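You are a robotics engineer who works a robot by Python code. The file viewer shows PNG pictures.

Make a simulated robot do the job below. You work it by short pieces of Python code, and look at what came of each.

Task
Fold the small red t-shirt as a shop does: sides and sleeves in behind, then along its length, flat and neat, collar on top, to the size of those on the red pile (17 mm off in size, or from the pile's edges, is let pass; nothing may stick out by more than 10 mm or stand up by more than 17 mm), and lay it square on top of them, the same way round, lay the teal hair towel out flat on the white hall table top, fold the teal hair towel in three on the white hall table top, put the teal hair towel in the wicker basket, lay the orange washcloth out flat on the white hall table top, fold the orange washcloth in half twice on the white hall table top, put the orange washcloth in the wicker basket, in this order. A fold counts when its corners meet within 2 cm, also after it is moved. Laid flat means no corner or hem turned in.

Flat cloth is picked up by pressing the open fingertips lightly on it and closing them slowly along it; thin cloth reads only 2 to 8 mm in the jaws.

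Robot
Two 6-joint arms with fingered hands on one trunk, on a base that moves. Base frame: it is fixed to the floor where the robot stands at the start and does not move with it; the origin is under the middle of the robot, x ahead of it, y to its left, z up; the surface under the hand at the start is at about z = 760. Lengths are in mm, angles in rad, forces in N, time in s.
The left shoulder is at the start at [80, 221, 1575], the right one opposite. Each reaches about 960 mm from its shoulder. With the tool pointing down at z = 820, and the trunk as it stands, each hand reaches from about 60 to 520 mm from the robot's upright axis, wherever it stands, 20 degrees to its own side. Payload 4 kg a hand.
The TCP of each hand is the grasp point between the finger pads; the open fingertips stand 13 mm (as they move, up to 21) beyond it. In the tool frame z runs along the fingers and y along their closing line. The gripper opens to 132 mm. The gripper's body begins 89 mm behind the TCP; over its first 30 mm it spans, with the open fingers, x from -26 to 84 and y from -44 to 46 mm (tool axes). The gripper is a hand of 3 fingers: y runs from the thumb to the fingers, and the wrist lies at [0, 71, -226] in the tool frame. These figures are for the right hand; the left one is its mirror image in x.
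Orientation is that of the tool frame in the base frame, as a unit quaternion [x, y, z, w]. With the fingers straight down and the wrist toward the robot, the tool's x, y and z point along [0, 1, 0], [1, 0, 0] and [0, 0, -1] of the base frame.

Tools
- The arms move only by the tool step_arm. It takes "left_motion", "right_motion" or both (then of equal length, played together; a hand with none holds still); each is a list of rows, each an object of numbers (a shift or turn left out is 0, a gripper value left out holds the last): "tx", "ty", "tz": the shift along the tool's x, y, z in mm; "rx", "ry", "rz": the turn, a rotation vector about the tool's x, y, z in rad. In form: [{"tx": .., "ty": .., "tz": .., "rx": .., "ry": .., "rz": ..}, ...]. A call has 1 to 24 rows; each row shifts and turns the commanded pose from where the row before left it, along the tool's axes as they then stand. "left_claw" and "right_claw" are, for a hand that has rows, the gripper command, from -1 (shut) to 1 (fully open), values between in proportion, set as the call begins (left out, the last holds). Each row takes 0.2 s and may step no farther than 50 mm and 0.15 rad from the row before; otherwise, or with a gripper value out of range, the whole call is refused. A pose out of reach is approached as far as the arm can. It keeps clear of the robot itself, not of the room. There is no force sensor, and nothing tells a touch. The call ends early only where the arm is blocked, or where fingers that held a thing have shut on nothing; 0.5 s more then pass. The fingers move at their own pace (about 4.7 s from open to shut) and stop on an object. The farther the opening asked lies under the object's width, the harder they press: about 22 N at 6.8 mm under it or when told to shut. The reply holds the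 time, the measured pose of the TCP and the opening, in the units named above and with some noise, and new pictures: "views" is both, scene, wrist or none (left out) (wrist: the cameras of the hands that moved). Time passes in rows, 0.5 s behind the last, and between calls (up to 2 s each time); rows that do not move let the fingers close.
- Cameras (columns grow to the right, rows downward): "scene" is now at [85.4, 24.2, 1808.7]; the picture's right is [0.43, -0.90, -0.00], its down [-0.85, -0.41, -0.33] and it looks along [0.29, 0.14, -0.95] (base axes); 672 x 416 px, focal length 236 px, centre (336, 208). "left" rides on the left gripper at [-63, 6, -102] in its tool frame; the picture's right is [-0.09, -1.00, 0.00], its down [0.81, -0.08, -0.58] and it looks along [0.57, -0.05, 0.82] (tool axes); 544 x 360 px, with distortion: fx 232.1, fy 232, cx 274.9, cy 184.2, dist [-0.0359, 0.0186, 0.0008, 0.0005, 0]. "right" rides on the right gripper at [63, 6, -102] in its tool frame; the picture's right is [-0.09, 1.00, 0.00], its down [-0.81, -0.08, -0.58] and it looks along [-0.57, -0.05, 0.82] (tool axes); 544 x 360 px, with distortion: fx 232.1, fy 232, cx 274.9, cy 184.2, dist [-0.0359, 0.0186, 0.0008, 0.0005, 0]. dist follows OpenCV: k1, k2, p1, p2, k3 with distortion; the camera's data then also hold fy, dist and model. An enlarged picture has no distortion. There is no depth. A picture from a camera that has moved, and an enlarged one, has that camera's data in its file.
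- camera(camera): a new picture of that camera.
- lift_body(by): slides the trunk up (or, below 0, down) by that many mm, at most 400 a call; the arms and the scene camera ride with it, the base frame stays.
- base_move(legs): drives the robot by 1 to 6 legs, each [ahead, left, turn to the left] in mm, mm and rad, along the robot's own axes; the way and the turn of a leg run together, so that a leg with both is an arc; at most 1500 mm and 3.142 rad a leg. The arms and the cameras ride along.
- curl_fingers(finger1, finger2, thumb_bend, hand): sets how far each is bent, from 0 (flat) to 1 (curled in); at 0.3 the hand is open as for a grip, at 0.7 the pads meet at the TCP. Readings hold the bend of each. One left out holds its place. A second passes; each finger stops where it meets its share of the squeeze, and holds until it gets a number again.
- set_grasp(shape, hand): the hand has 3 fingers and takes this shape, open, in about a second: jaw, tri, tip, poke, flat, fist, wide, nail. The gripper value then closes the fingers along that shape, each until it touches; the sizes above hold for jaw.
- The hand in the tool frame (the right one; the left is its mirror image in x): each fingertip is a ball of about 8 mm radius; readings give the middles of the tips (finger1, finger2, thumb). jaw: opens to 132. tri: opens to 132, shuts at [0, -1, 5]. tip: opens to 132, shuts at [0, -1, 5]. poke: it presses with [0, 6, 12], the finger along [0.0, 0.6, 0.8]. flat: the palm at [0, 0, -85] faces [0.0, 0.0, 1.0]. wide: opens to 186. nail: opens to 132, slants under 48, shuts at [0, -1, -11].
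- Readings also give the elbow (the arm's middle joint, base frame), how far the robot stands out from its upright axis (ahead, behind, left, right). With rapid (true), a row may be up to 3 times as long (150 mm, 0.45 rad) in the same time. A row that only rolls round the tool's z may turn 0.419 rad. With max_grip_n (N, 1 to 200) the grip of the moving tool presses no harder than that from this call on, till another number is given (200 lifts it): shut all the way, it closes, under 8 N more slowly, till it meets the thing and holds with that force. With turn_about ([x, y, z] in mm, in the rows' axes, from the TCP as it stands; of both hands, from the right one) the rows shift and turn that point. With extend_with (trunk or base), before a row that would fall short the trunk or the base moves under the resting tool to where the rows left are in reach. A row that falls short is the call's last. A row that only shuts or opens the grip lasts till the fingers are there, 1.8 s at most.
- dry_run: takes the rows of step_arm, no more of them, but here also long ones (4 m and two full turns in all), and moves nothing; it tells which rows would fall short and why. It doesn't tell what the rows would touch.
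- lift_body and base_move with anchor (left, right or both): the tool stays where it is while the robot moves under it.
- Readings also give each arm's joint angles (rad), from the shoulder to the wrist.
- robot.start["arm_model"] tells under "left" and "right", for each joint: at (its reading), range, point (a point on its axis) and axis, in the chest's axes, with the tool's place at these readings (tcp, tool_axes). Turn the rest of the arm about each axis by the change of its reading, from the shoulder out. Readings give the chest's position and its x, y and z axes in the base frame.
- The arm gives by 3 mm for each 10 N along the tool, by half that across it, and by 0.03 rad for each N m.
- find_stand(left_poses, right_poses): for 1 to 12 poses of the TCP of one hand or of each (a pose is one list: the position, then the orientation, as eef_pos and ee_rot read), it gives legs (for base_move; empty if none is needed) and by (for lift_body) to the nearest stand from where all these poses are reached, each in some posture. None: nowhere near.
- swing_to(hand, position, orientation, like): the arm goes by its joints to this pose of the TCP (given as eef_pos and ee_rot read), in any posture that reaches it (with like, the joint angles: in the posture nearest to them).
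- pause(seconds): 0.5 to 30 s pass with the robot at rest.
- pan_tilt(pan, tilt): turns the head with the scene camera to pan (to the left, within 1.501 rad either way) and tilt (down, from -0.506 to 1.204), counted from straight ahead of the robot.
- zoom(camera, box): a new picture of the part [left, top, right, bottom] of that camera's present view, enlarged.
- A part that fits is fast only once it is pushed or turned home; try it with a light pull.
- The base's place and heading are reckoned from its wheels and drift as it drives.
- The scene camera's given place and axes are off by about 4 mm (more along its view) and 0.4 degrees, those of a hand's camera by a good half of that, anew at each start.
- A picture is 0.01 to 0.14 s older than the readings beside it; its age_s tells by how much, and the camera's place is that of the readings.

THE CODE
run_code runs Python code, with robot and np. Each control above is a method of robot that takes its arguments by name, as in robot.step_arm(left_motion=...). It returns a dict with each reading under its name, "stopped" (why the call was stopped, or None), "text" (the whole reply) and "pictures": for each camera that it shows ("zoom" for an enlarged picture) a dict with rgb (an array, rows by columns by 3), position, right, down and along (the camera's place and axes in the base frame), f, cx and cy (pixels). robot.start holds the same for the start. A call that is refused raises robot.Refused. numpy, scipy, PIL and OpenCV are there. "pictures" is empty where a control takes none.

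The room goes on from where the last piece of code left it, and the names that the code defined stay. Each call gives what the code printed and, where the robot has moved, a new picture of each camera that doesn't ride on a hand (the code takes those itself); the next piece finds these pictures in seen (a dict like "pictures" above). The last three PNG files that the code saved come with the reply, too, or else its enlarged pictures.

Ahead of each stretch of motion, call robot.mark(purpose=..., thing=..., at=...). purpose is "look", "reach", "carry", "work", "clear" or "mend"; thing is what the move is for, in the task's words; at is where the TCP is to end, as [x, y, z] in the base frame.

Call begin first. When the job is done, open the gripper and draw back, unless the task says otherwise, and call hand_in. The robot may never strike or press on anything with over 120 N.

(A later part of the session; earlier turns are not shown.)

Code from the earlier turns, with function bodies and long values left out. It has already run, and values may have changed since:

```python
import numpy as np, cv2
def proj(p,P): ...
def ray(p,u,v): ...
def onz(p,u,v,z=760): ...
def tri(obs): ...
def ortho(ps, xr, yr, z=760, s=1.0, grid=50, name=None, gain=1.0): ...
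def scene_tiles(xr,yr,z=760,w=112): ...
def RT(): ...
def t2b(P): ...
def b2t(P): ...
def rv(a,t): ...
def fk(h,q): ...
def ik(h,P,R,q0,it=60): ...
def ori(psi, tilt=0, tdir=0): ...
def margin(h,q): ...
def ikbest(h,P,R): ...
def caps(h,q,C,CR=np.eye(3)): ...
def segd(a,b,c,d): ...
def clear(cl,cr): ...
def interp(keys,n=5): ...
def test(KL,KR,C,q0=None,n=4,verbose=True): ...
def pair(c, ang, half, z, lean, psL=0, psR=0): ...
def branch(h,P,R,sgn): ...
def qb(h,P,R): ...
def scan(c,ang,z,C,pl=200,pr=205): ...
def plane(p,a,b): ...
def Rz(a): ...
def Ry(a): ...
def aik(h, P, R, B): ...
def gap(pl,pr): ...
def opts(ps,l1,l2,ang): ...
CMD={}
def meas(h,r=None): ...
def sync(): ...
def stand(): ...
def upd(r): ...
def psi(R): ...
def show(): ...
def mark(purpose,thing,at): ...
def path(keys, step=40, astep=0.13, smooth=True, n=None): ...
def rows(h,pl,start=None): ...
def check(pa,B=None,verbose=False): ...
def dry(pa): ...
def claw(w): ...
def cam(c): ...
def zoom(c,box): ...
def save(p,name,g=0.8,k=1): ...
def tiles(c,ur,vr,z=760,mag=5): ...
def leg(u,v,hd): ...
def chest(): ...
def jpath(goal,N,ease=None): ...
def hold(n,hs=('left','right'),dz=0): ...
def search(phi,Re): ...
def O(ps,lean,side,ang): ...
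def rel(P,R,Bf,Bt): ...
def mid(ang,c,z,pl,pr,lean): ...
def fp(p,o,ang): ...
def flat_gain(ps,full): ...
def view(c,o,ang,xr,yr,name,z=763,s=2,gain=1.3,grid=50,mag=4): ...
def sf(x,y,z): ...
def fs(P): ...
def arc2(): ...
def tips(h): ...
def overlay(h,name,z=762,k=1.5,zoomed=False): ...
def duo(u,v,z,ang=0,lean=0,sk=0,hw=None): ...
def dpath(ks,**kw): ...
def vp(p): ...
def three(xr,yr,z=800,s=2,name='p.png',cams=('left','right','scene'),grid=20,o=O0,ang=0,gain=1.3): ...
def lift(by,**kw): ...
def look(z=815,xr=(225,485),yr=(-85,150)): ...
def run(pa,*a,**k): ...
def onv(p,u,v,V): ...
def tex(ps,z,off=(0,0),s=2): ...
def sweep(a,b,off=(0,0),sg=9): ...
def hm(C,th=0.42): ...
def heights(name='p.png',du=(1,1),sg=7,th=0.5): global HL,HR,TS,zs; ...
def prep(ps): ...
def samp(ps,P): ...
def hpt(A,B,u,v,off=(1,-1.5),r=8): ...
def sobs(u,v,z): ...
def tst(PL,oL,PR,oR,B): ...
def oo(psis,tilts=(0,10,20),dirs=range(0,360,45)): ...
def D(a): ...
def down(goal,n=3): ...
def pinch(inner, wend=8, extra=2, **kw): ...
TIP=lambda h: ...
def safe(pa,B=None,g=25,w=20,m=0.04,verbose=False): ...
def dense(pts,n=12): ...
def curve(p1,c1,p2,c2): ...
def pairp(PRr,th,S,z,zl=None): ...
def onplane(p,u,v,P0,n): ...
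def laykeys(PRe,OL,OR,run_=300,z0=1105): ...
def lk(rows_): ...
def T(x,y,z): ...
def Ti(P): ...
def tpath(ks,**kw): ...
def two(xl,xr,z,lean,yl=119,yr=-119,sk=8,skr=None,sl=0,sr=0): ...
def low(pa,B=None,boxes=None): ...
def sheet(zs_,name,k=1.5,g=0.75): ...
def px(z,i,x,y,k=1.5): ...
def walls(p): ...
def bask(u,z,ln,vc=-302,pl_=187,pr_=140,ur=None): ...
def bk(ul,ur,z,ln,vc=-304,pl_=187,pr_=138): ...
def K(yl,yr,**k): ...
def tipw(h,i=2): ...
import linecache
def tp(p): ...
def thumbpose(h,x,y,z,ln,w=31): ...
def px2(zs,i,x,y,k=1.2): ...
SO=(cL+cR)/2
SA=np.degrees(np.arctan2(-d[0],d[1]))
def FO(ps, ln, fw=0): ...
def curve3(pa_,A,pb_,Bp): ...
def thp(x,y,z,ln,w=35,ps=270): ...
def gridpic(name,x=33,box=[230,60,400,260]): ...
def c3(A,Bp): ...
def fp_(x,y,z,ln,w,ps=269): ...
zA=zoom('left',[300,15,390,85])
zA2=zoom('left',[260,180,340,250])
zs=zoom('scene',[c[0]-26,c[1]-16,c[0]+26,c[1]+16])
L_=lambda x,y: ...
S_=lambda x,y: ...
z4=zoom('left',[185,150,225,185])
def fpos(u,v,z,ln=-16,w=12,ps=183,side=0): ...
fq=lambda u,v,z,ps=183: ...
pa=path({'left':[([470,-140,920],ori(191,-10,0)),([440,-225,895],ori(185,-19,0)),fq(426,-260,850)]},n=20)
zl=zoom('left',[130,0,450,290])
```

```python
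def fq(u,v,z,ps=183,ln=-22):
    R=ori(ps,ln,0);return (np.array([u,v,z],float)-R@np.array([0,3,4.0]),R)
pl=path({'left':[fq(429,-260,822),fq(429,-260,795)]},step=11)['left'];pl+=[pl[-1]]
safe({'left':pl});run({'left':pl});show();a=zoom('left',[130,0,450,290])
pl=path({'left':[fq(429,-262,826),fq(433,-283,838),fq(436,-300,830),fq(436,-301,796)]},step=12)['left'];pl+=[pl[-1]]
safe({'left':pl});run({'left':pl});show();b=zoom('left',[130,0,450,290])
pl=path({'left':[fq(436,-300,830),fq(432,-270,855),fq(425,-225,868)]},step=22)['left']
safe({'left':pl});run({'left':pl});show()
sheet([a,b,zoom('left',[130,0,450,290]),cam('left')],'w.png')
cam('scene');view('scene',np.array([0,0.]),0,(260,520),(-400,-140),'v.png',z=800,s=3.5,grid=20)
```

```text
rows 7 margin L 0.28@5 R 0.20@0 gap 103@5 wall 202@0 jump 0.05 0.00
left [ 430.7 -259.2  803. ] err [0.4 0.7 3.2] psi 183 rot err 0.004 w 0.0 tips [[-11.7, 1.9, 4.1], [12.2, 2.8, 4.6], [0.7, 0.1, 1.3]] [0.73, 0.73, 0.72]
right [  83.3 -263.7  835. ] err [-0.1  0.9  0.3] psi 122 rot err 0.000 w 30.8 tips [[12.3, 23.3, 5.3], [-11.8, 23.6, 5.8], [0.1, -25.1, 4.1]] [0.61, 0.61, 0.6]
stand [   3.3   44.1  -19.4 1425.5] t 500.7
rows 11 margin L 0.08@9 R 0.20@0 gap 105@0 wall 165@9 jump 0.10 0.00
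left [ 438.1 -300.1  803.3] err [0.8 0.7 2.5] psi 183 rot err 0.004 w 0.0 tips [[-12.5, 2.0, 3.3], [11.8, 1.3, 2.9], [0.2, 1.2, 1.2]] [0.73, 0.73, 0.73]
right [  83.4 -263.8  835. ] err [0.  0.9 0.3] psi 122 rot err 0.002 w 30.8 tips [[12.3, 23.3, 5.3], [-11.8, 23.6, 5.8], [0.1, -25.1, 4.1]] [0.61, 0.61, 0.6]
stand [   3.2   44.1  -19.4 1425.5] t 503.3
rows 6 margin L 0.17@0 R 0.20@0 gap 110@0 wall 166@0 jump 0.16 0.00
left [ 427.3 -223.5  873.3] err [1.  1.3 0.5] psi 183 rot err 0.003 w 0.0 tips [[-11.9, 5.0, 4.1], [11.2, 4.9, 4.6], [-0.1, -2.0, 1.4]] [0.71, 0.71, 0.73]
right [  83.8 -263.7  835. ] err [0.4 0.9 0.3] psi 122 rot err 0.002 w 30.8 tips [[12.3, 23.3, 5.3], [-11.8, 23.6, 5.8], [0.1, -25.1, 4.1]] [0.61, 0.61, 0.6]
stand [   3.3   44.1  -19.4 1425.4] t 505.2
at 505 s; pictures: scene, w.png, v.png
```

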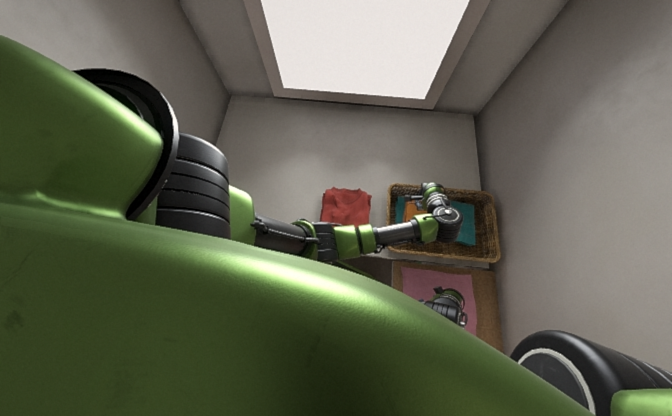

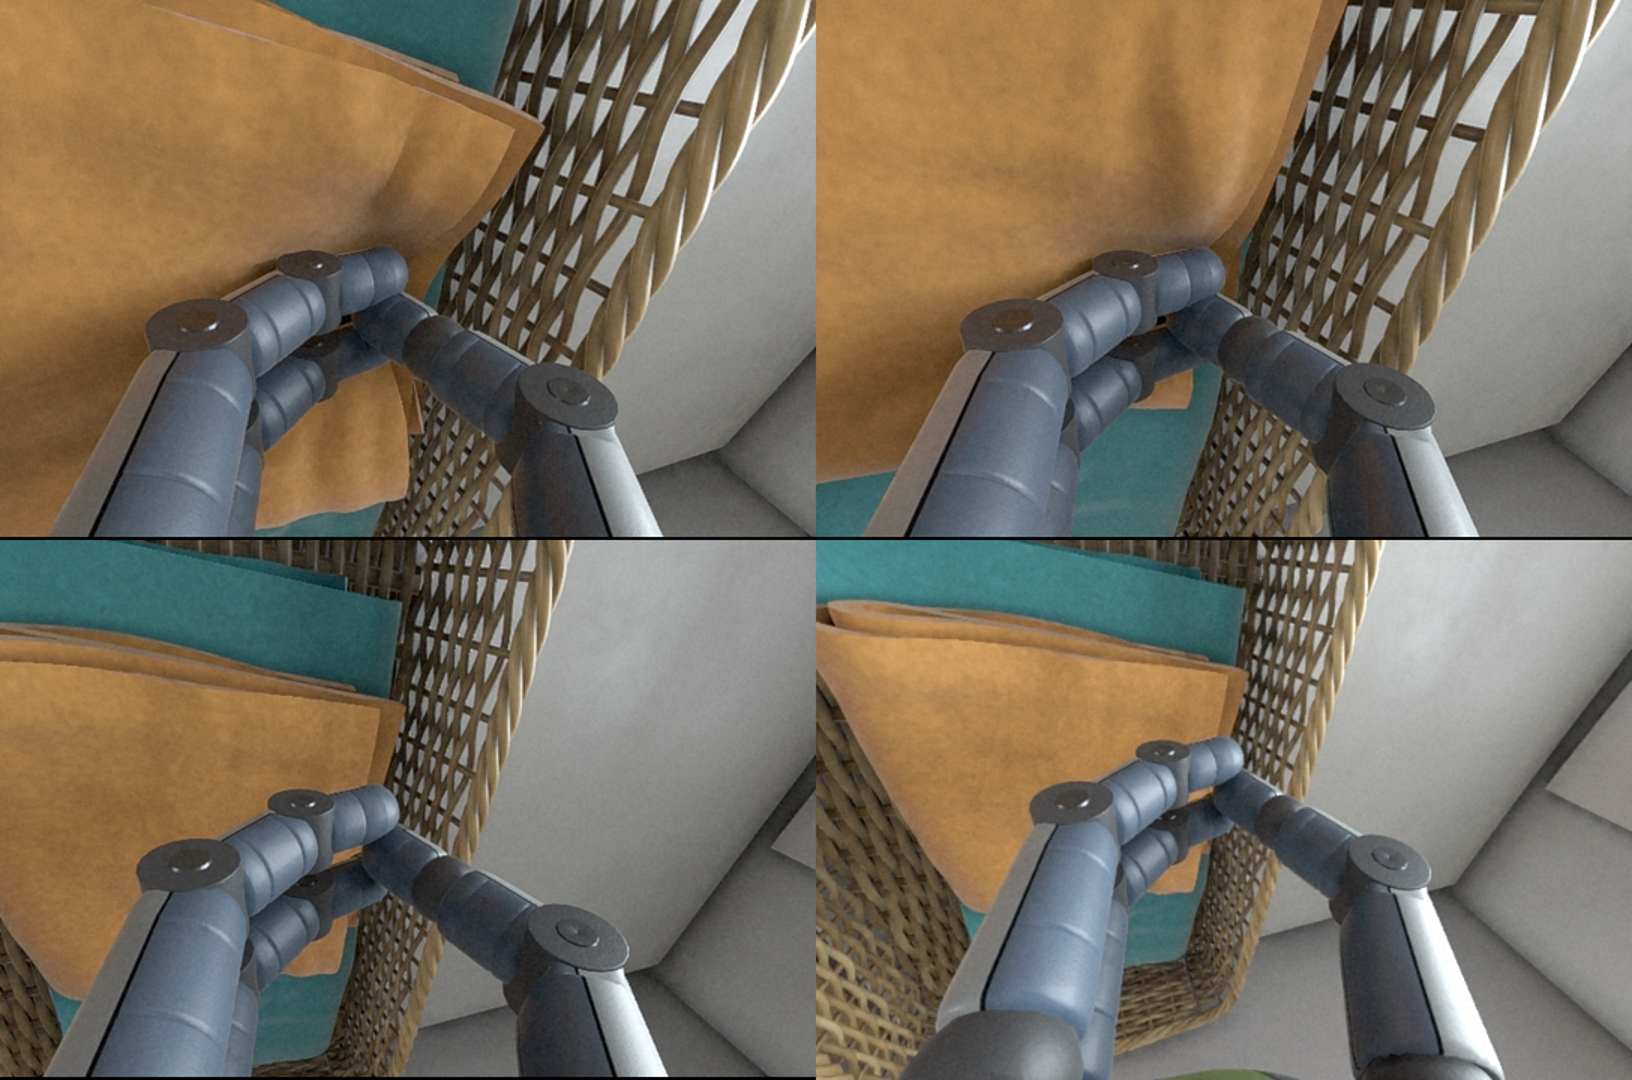

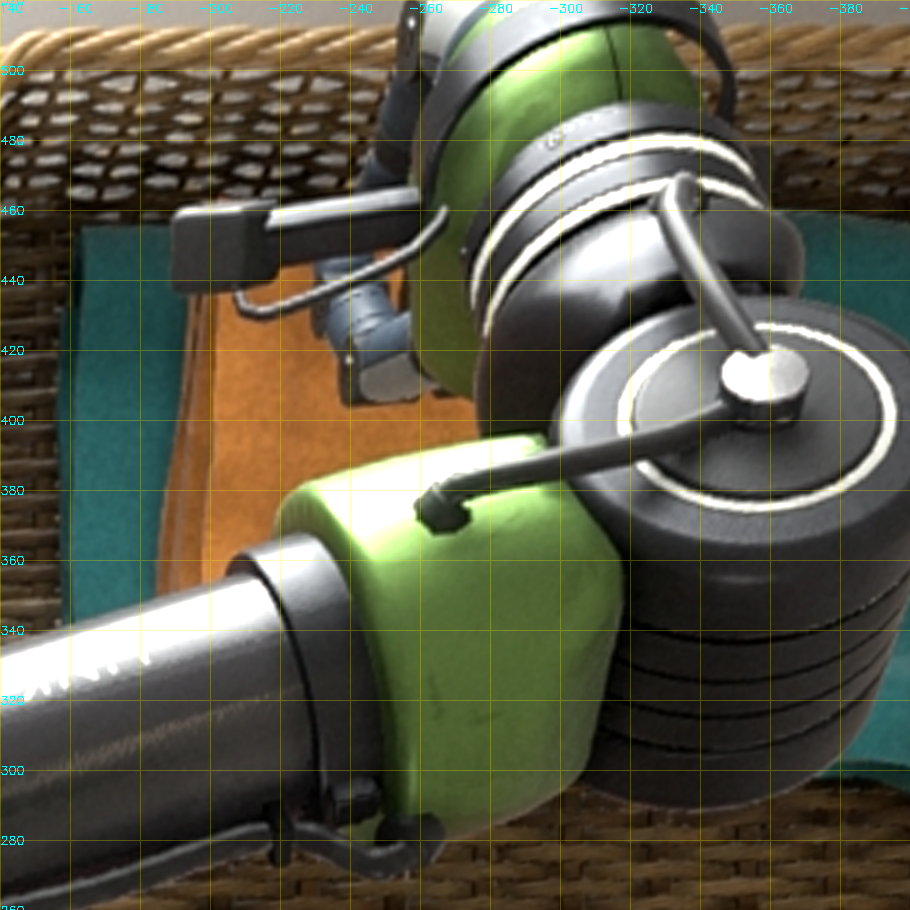

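```python
zA=zoom('left',[235,65,305,115]);zA2=zoom('left',[215,195,295,255]);sheet([zA,zA2],'a.png',k=1.5,g=0.65)
print(np.array(zA['position']))
zR=cam('right');save(zR,'b.png',0.8,2)
```

```text
[ 380.1 -160.9  963.9]
at 505 s; pictures: a.png, b.png
```

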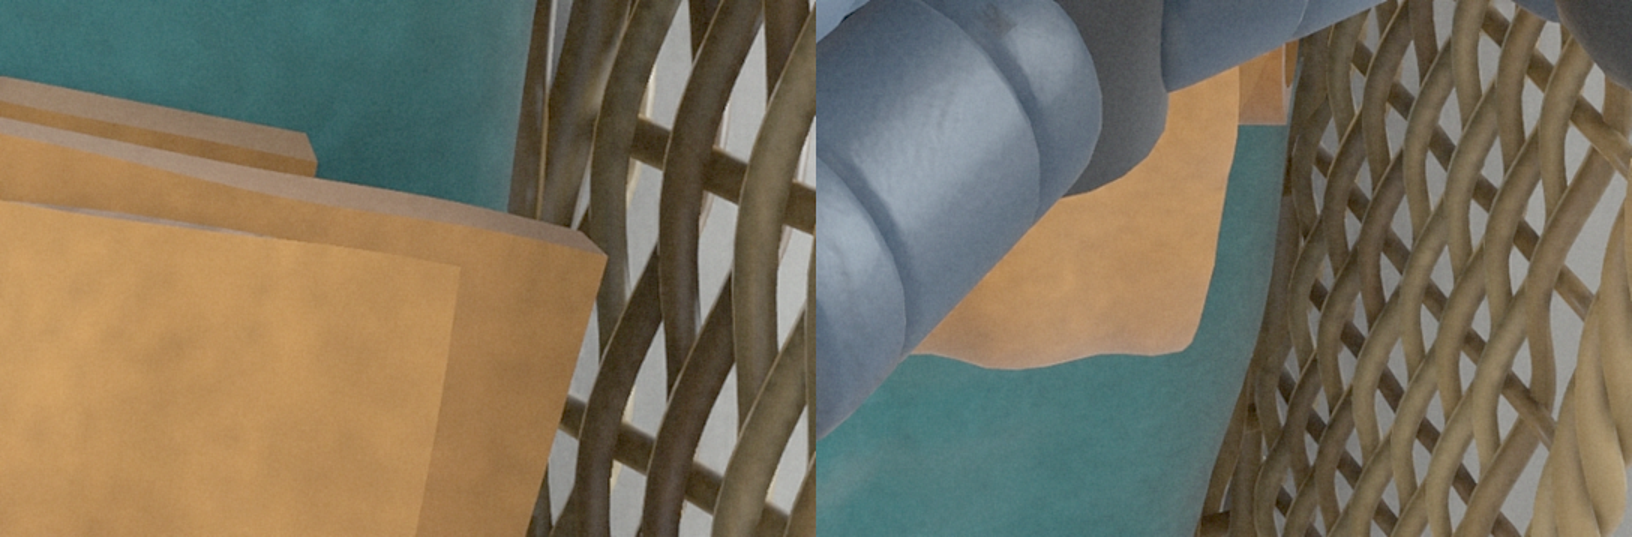

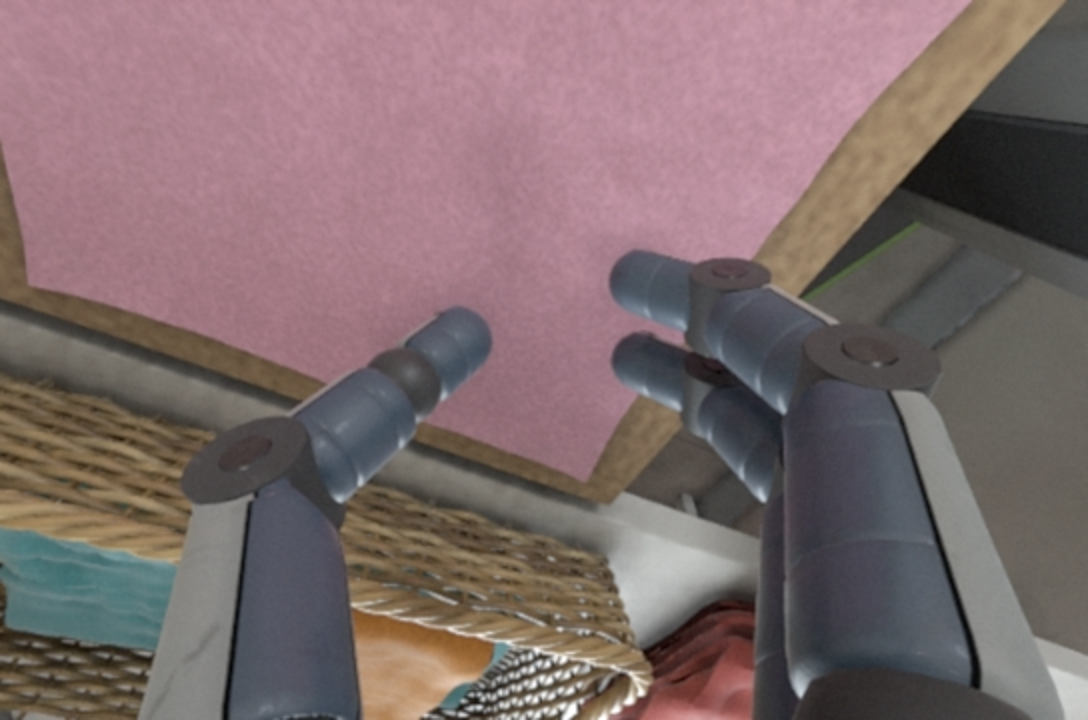

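```python
for nm,pt,zz in [('NL',(zA,316/1.5,162/1.5),(784,788)),('FR',(zA,607/1.5,257/1.5),(794,798,802)),('NR',(zA,461/1.5,268/1.5),(800,805,810)),('upper tube',(zA2,(1192-816)/1.5,345/1.5),(805,810,815)),('lower tube',(zA2,(1285-816)/1.5,123/1.5),(794,798,802))]:
    print(nm,[onz(*pt,z) for z in zz])
c=proj(cam('scene'),[440,-220,800]);zs=zoom('scene',[c[0]-16,c[1]-10,c[0]+16,c[1]+10]);save(zs,'b.png',0.7,2)
```

```text
NL [array([ 446.8, -198.4,  784. ]), array([ 445.3, -197.5,  788. ])]
FR [array([ 466.5, -201.3,  794. ]), array([ 464.4, -200.3,  798. ]), array([ 462.4, -199.4,  802. ])]
NR [array([ 452.3, -201.2,  800. ]), array([ 450.1, -200. ,  805. ]), array([ 447.9, -198.7,  810. ])]
upper tube [array([ 446.3, -348.1,  805. ]), array([ 444.2, -342.2,  810. ]), array([ 442.1, -336.3,  815. ])]
lower tube [array([ 459.1, -324.7,  794. ]), array([ 457.3, -320.8,  798. ]), array([ 455.4, -316.9,  802. ])]
at 505 s; pictures: b.png
```

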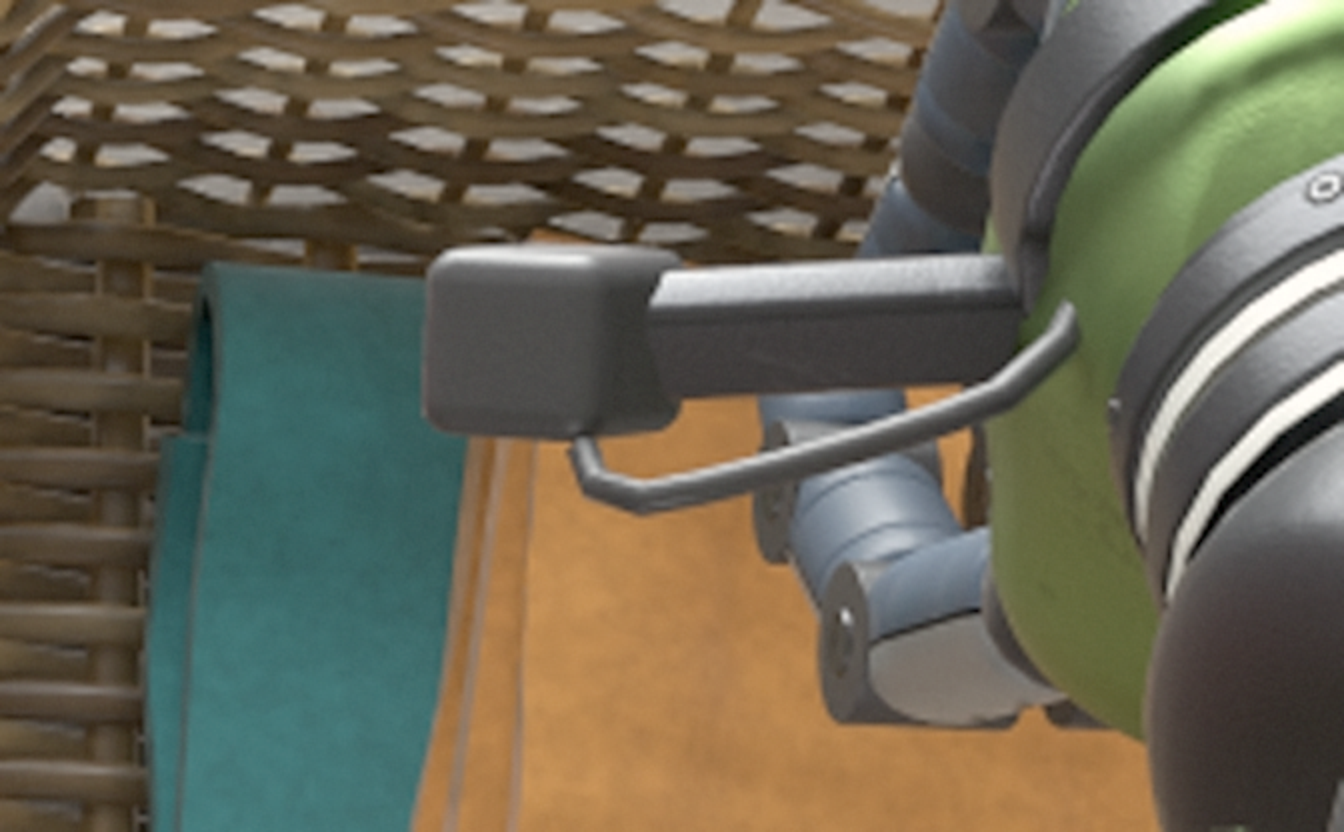

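```python
zT=zoom('left',[235,5,310,55]);save(zT,'a.png',0.6,2.5)
c=proj(cam('scene'),[445,-165,780]);zsT=zoom('scene',[c[0]-10,c[1]-7,c[0]+10,c[1]+7]);save(zsT,'b.png',0.6,2)
```

```text
at 505 s; pictures: a.png, b.png
```

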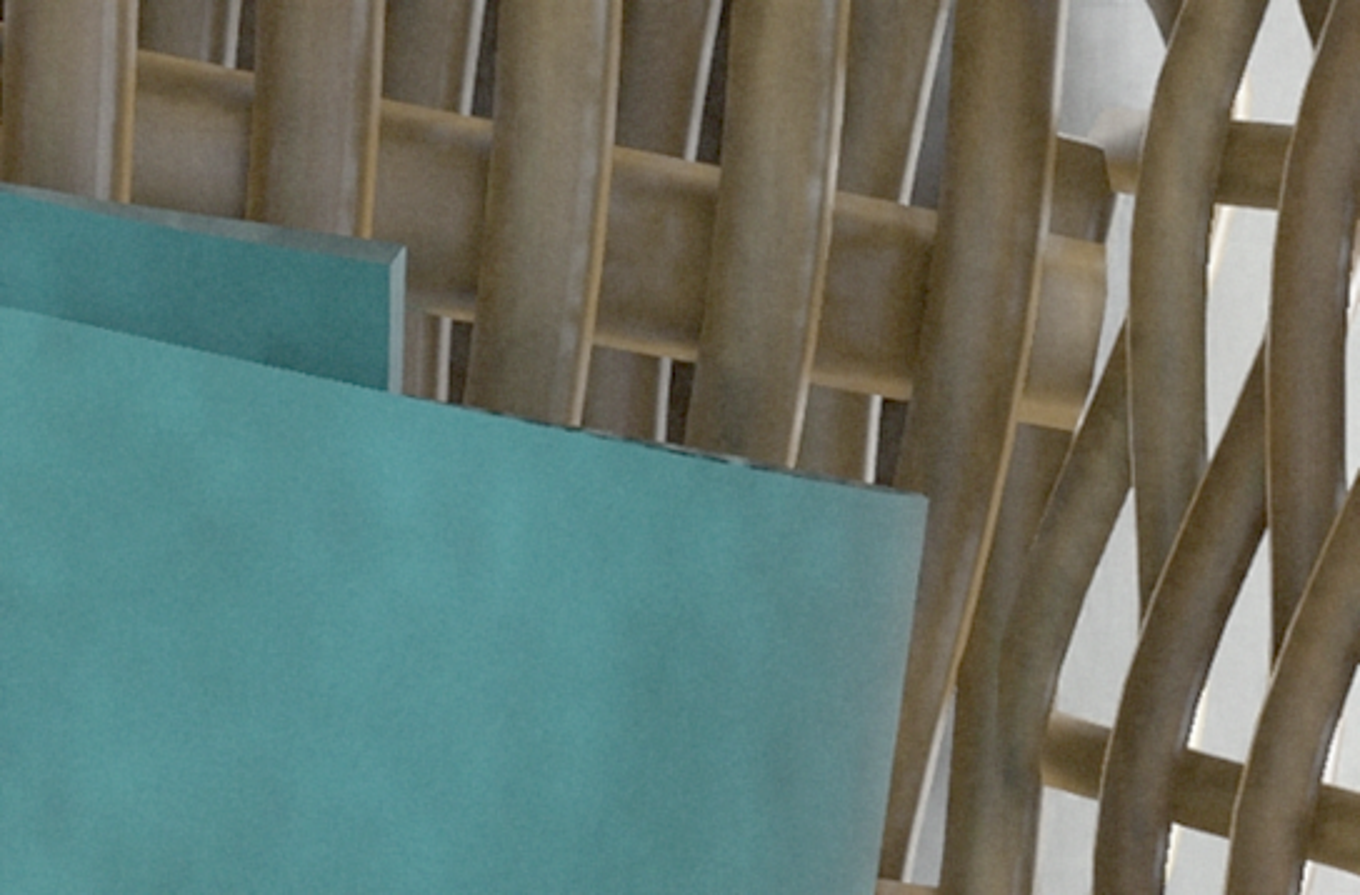

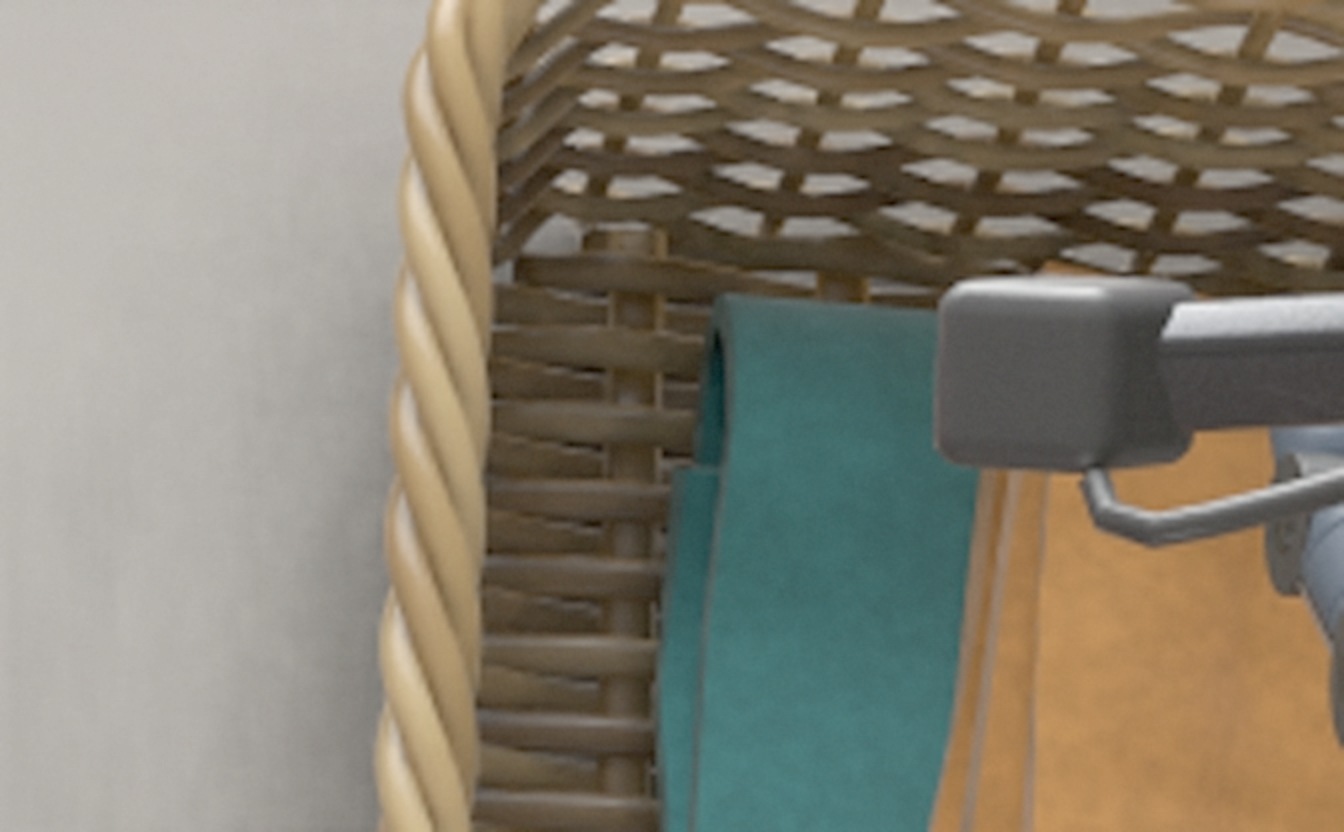

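```python
X1,e=tri([(zT,397/2.5,255/2.5),(zsT,678/2,467/2)]);print('corner',X1,e)
X2,e=tri([(zT,927/2.5,496/2.5),(zsT,722/2,296/2)]);print('fold',X2,e)
for z in(772,776,780,784):print(z,onz(zT,397/2.5,255/2.5,z),onz(zT,927/2.5,496/2.5,z),onz(zsT,678/2,467/2,z),onz(zsT,722/2,296/2,z))
import re
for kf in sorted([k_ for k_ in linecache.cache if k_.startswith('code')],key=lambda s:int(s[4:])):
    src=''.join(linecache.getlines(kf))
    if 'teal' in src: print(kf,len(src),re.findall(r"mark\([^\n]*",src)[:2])
```

```text
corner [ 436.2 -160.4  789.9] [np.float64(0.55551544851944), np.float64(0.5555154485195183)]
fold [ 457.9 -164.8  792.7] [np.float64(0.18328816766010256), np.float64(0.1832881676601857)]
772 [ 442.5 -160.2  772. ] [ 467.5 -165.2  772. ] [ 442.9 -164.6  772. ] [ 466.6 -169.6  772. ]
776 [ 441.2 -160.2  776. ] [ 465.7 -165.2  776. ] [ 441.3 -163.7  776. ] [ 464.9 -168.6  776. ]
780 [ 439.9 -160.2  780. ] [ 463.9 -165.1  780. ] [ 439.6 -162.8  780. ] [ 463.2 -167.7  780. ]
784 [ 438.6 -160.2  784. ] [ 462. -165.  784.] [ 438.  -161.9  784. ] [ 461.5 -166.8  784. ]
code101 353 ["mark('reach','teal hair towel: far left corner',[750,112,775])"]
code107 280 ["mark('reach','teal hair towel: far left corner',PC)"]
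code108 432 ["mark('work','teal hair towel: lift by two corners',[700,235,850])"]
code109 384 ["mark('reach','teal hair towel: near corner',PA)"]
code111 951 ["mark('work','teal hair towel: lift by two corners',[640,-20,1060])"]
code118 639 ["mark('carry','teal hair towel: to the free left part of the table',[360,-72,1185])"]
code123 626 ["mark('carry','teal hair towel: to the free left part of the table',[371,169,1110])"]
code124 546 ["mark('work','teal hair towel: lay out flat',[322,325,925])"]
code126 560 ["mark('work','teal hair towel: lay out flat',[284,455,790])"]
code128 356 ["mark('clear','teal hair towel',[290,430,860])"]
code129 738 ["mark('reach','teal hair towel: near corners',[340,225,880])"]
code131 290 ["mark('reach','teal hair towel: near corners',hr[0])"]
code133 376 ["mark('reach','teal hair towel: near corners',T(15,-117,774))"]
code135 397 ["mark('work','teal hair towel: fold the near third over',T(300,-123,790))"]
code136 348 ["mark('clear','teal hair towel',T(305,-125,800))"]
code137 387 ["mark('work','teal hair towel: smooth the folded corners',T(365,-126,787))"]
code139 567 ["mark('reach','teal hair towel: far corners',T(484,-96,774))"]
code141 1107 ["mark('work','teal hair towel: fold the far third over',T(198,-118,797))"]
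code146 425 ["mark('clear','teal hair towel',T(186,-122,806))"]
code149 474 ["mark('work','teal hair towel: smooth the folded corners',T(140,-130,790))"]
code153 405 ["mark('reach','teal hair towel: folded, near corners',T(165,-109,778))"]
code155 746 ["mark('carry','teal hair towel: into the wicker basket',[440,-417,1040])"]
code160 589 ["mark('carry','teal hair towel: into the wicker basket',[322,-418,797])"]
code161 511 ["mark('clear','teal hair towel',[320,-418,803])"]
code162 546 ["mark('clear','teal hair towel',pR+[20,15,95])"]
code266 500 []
at 505 s; pictures: none, as the robot has not moved
```

```python
p=cam('scene')
c=proj(p,[380,-455,778]);z5=zoom('scene',[c[0]-14,c[1]-26,c[0]+14,c[1]+26]);save(z5,'a.png',0.6,2)
c=proj(p,[300,-170,778]);z6=zoom('scene',[c[0]-10,c[1]-7,c[0]+10,c[1]+7]);save(z6,'b.png',0.6,2)
save(cam('left'),'c.png',0.7,2)
```

```text
at 505 s; pictures: a.png, b.png, c.png
```

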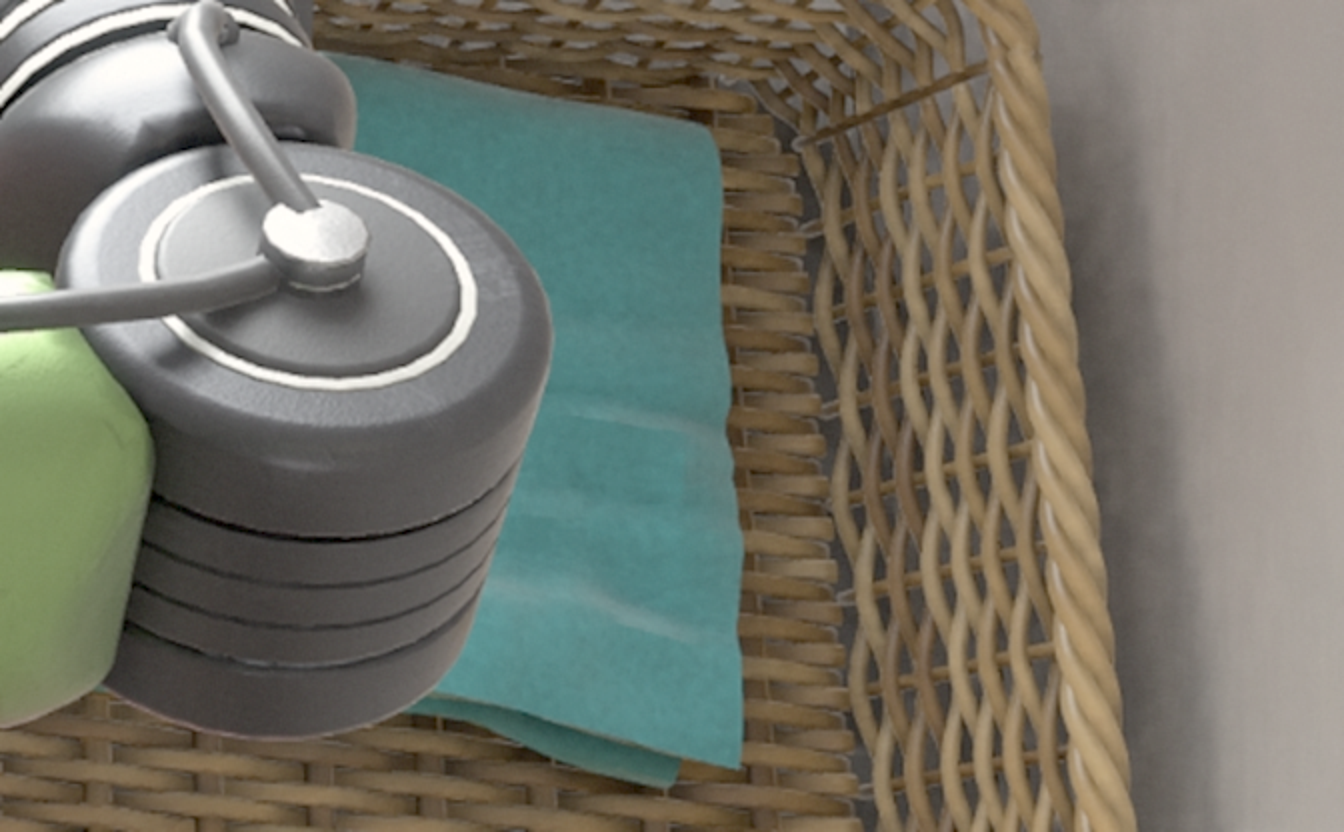

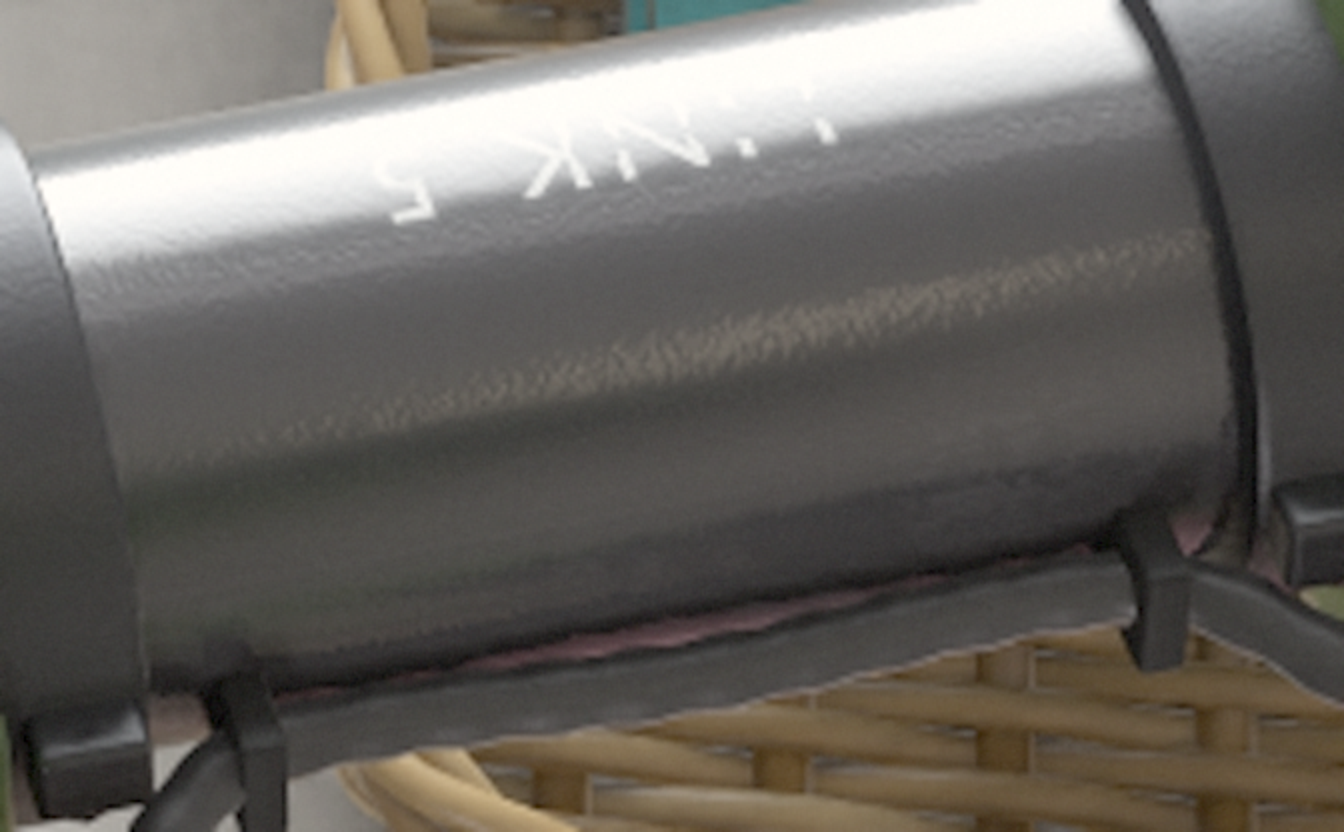

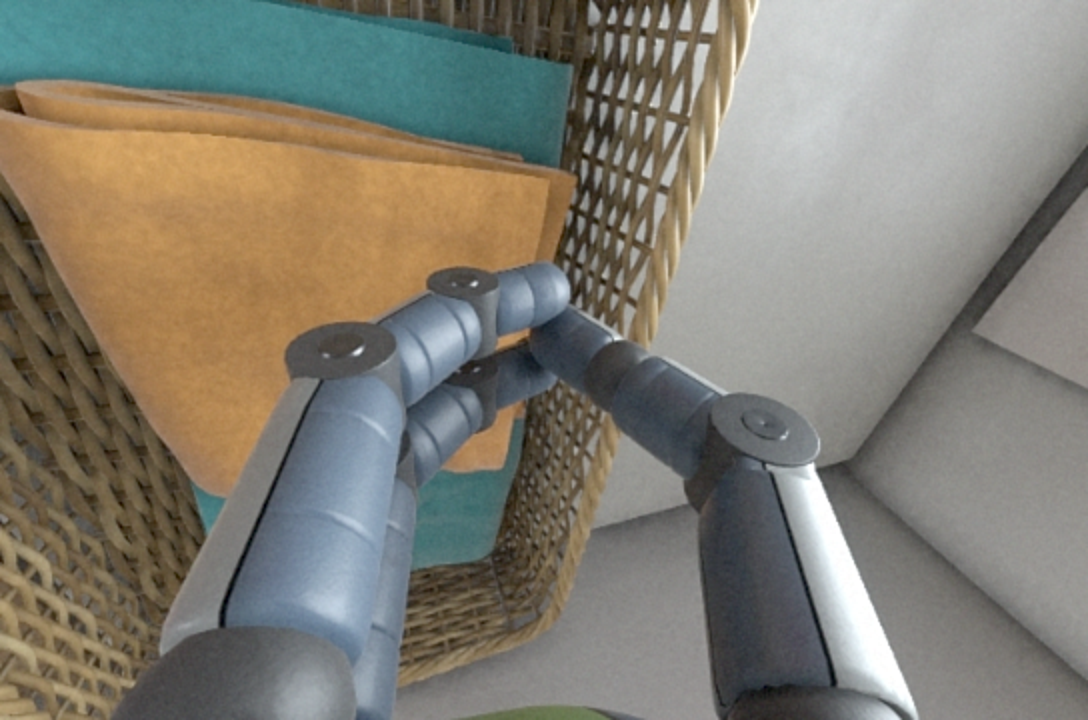

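```python
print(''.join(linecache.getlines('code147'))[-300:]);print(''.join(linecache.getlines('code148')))
sv=(SO.copy(),SA);SO=np.array([292.5,334.5]);SA=12.3
Kc_=dict(yl=117,yr=-122,sk=9,skr=7);old=dict(zip(('left','right'),two(191,186,806,-45,**Kc_)))
def moved(z,h):
    P,R=meas(h);P1,R1=old[h];q=dict(z);M=R1@R.T
    q['position']=P1+M@(np.array(z['position'])-P)
    for k_ in('right','down','along'):q[k_]=M@np.array(z[k_])
    return q
Z1_=moved(zoom('left',[180,70,380,202]),'left');Z2_=moved(zoom('right',[165,70,365,202]),'right')
for nm,o,zz in(('L crease',px(Z1_,0,53,113),(764,768)),('L far',px(Z1_,0,763,107),(766,772,778)),('L inner',px(Z1_,0,730,65),(768,772,776)),('R crease',px(Z2_,1,1548,108),(764,770)),('R far',px(Z2_,1,863,107),(766,772,778)),('R inner',px(Z2_,1,950,103),(766,770))):
    print(nm,[np.round(Ti(onz(*o,z))).tolist() for z in zz])
SO,SA=sv
save(cam('scene'),'a.png',0.8,1)
```

```text
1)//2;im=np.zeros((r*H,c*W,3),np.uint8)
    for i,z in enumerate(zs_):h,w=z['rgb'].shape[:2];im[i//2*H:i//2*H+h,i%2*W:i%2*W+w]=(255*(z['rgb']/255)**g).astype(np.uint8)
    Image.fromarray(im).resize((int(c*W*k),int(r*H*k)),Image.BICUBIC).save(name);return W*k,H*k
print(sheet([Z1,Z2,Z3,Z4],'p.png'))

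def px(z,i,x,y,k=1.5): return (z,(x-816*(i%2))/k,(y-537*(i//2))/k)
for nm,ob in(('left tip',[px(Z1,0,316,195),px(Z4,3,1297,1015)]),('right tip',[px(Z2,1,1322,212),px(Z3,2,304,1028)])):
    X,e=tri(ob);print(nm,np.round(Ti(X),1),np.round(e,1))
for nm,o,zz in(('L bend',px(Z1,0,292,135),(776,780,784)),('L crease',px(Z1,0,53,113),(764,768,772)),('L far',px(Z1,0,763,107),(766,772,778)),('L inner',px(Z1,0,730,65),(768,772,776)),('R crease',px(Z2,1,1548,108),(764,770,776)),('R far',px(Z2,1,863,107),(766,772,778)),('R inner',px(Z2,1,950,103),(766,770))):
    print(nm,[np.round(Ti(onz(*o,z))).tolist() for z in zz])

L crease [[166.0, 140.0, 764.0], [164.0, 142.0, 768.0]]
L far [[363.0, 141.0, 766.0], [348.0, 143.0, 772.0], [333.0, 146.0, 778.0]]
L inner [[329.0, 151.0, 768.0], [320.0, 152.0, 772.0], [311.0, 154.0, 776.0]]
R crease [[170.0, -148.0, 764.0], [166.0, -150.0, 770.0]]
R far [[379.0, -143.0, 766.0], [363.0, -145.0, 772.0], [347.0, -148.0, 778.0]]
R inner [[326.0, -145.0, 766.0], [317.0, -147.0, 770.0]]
at 505 s; pictures: a.png
```

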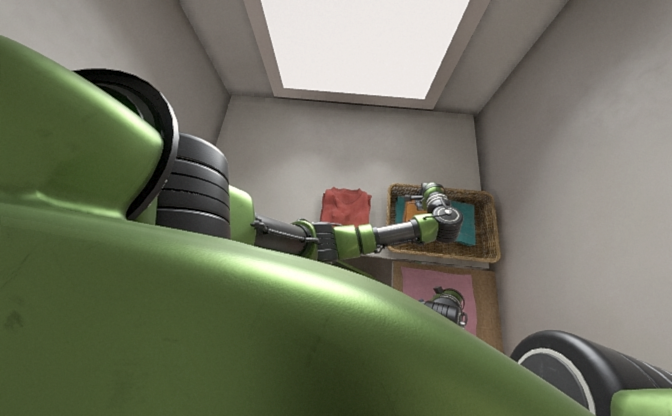

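```python
top0=[zoom('left',b_) for b_ in([150,0,300,60],[40,0,190,60])]
mark('look','teal hair towel',[372,-170,872])
pa=path({'left':[([372,-168,872],ori(181,0,0))]},n=9);safe(pa);low(pa)
run(pa,L=46);show()
p=cam('left');print(np.array(p['position']),proj(p,[295,-162,778]),proj(p,[465,-162,778]))
a_=proj(p,[290,-164,778]);b_=proj(p,[470,-164,778]);m_=(a_+b_)/2
zl1=zoom('left',[a_[0]-8,a_[1]-35,m_[0]+5,a_[1]+45]);zl2=zoom('left',[m_[0]-5,b_[1]-45,b_[0]+8,b_[1]+35])
save(zl1,'a.png',0.55,2.5);save(zl2,'b.png',0.55,2.5);save(p,'c.png',0.7,2)
```

```text
rows 9 margin L 0.48@8 R 0.20@0 gap 124@0 wall 202@0 jump 0.05 0.00
clear of table, pile, basket [154, 130, 62]
left [ 372.9 -166.3  872.4] err [0.9 1.7 0.4] psi 181 rot err 0.003 w 47.3 tips [[-12.2, 31.2, 5.8], [11.6, 31.0, 5.4], [1.1, -32.0, 4.3]] [0.56, 0.56, 0.55]
right [  83.8 -263.6  835. ] err [0.5 1.  0.3] psi 122 rot err 0.002 w 30.8 tips [[12.3, 23.3, 5.3], [-11.8, 23.6, 5.8], [0.1, -25.1, 4.1]] [0.61, 0.61, 0.6]
stand [   3.3   44.1  -19.4 1425.4] t 507.7
[ 365.5 -103.5  974. ] [182.1  97.7] [381.2 119.6]
at 508 s; pictures: scene, a.png, b.png, c.png
```

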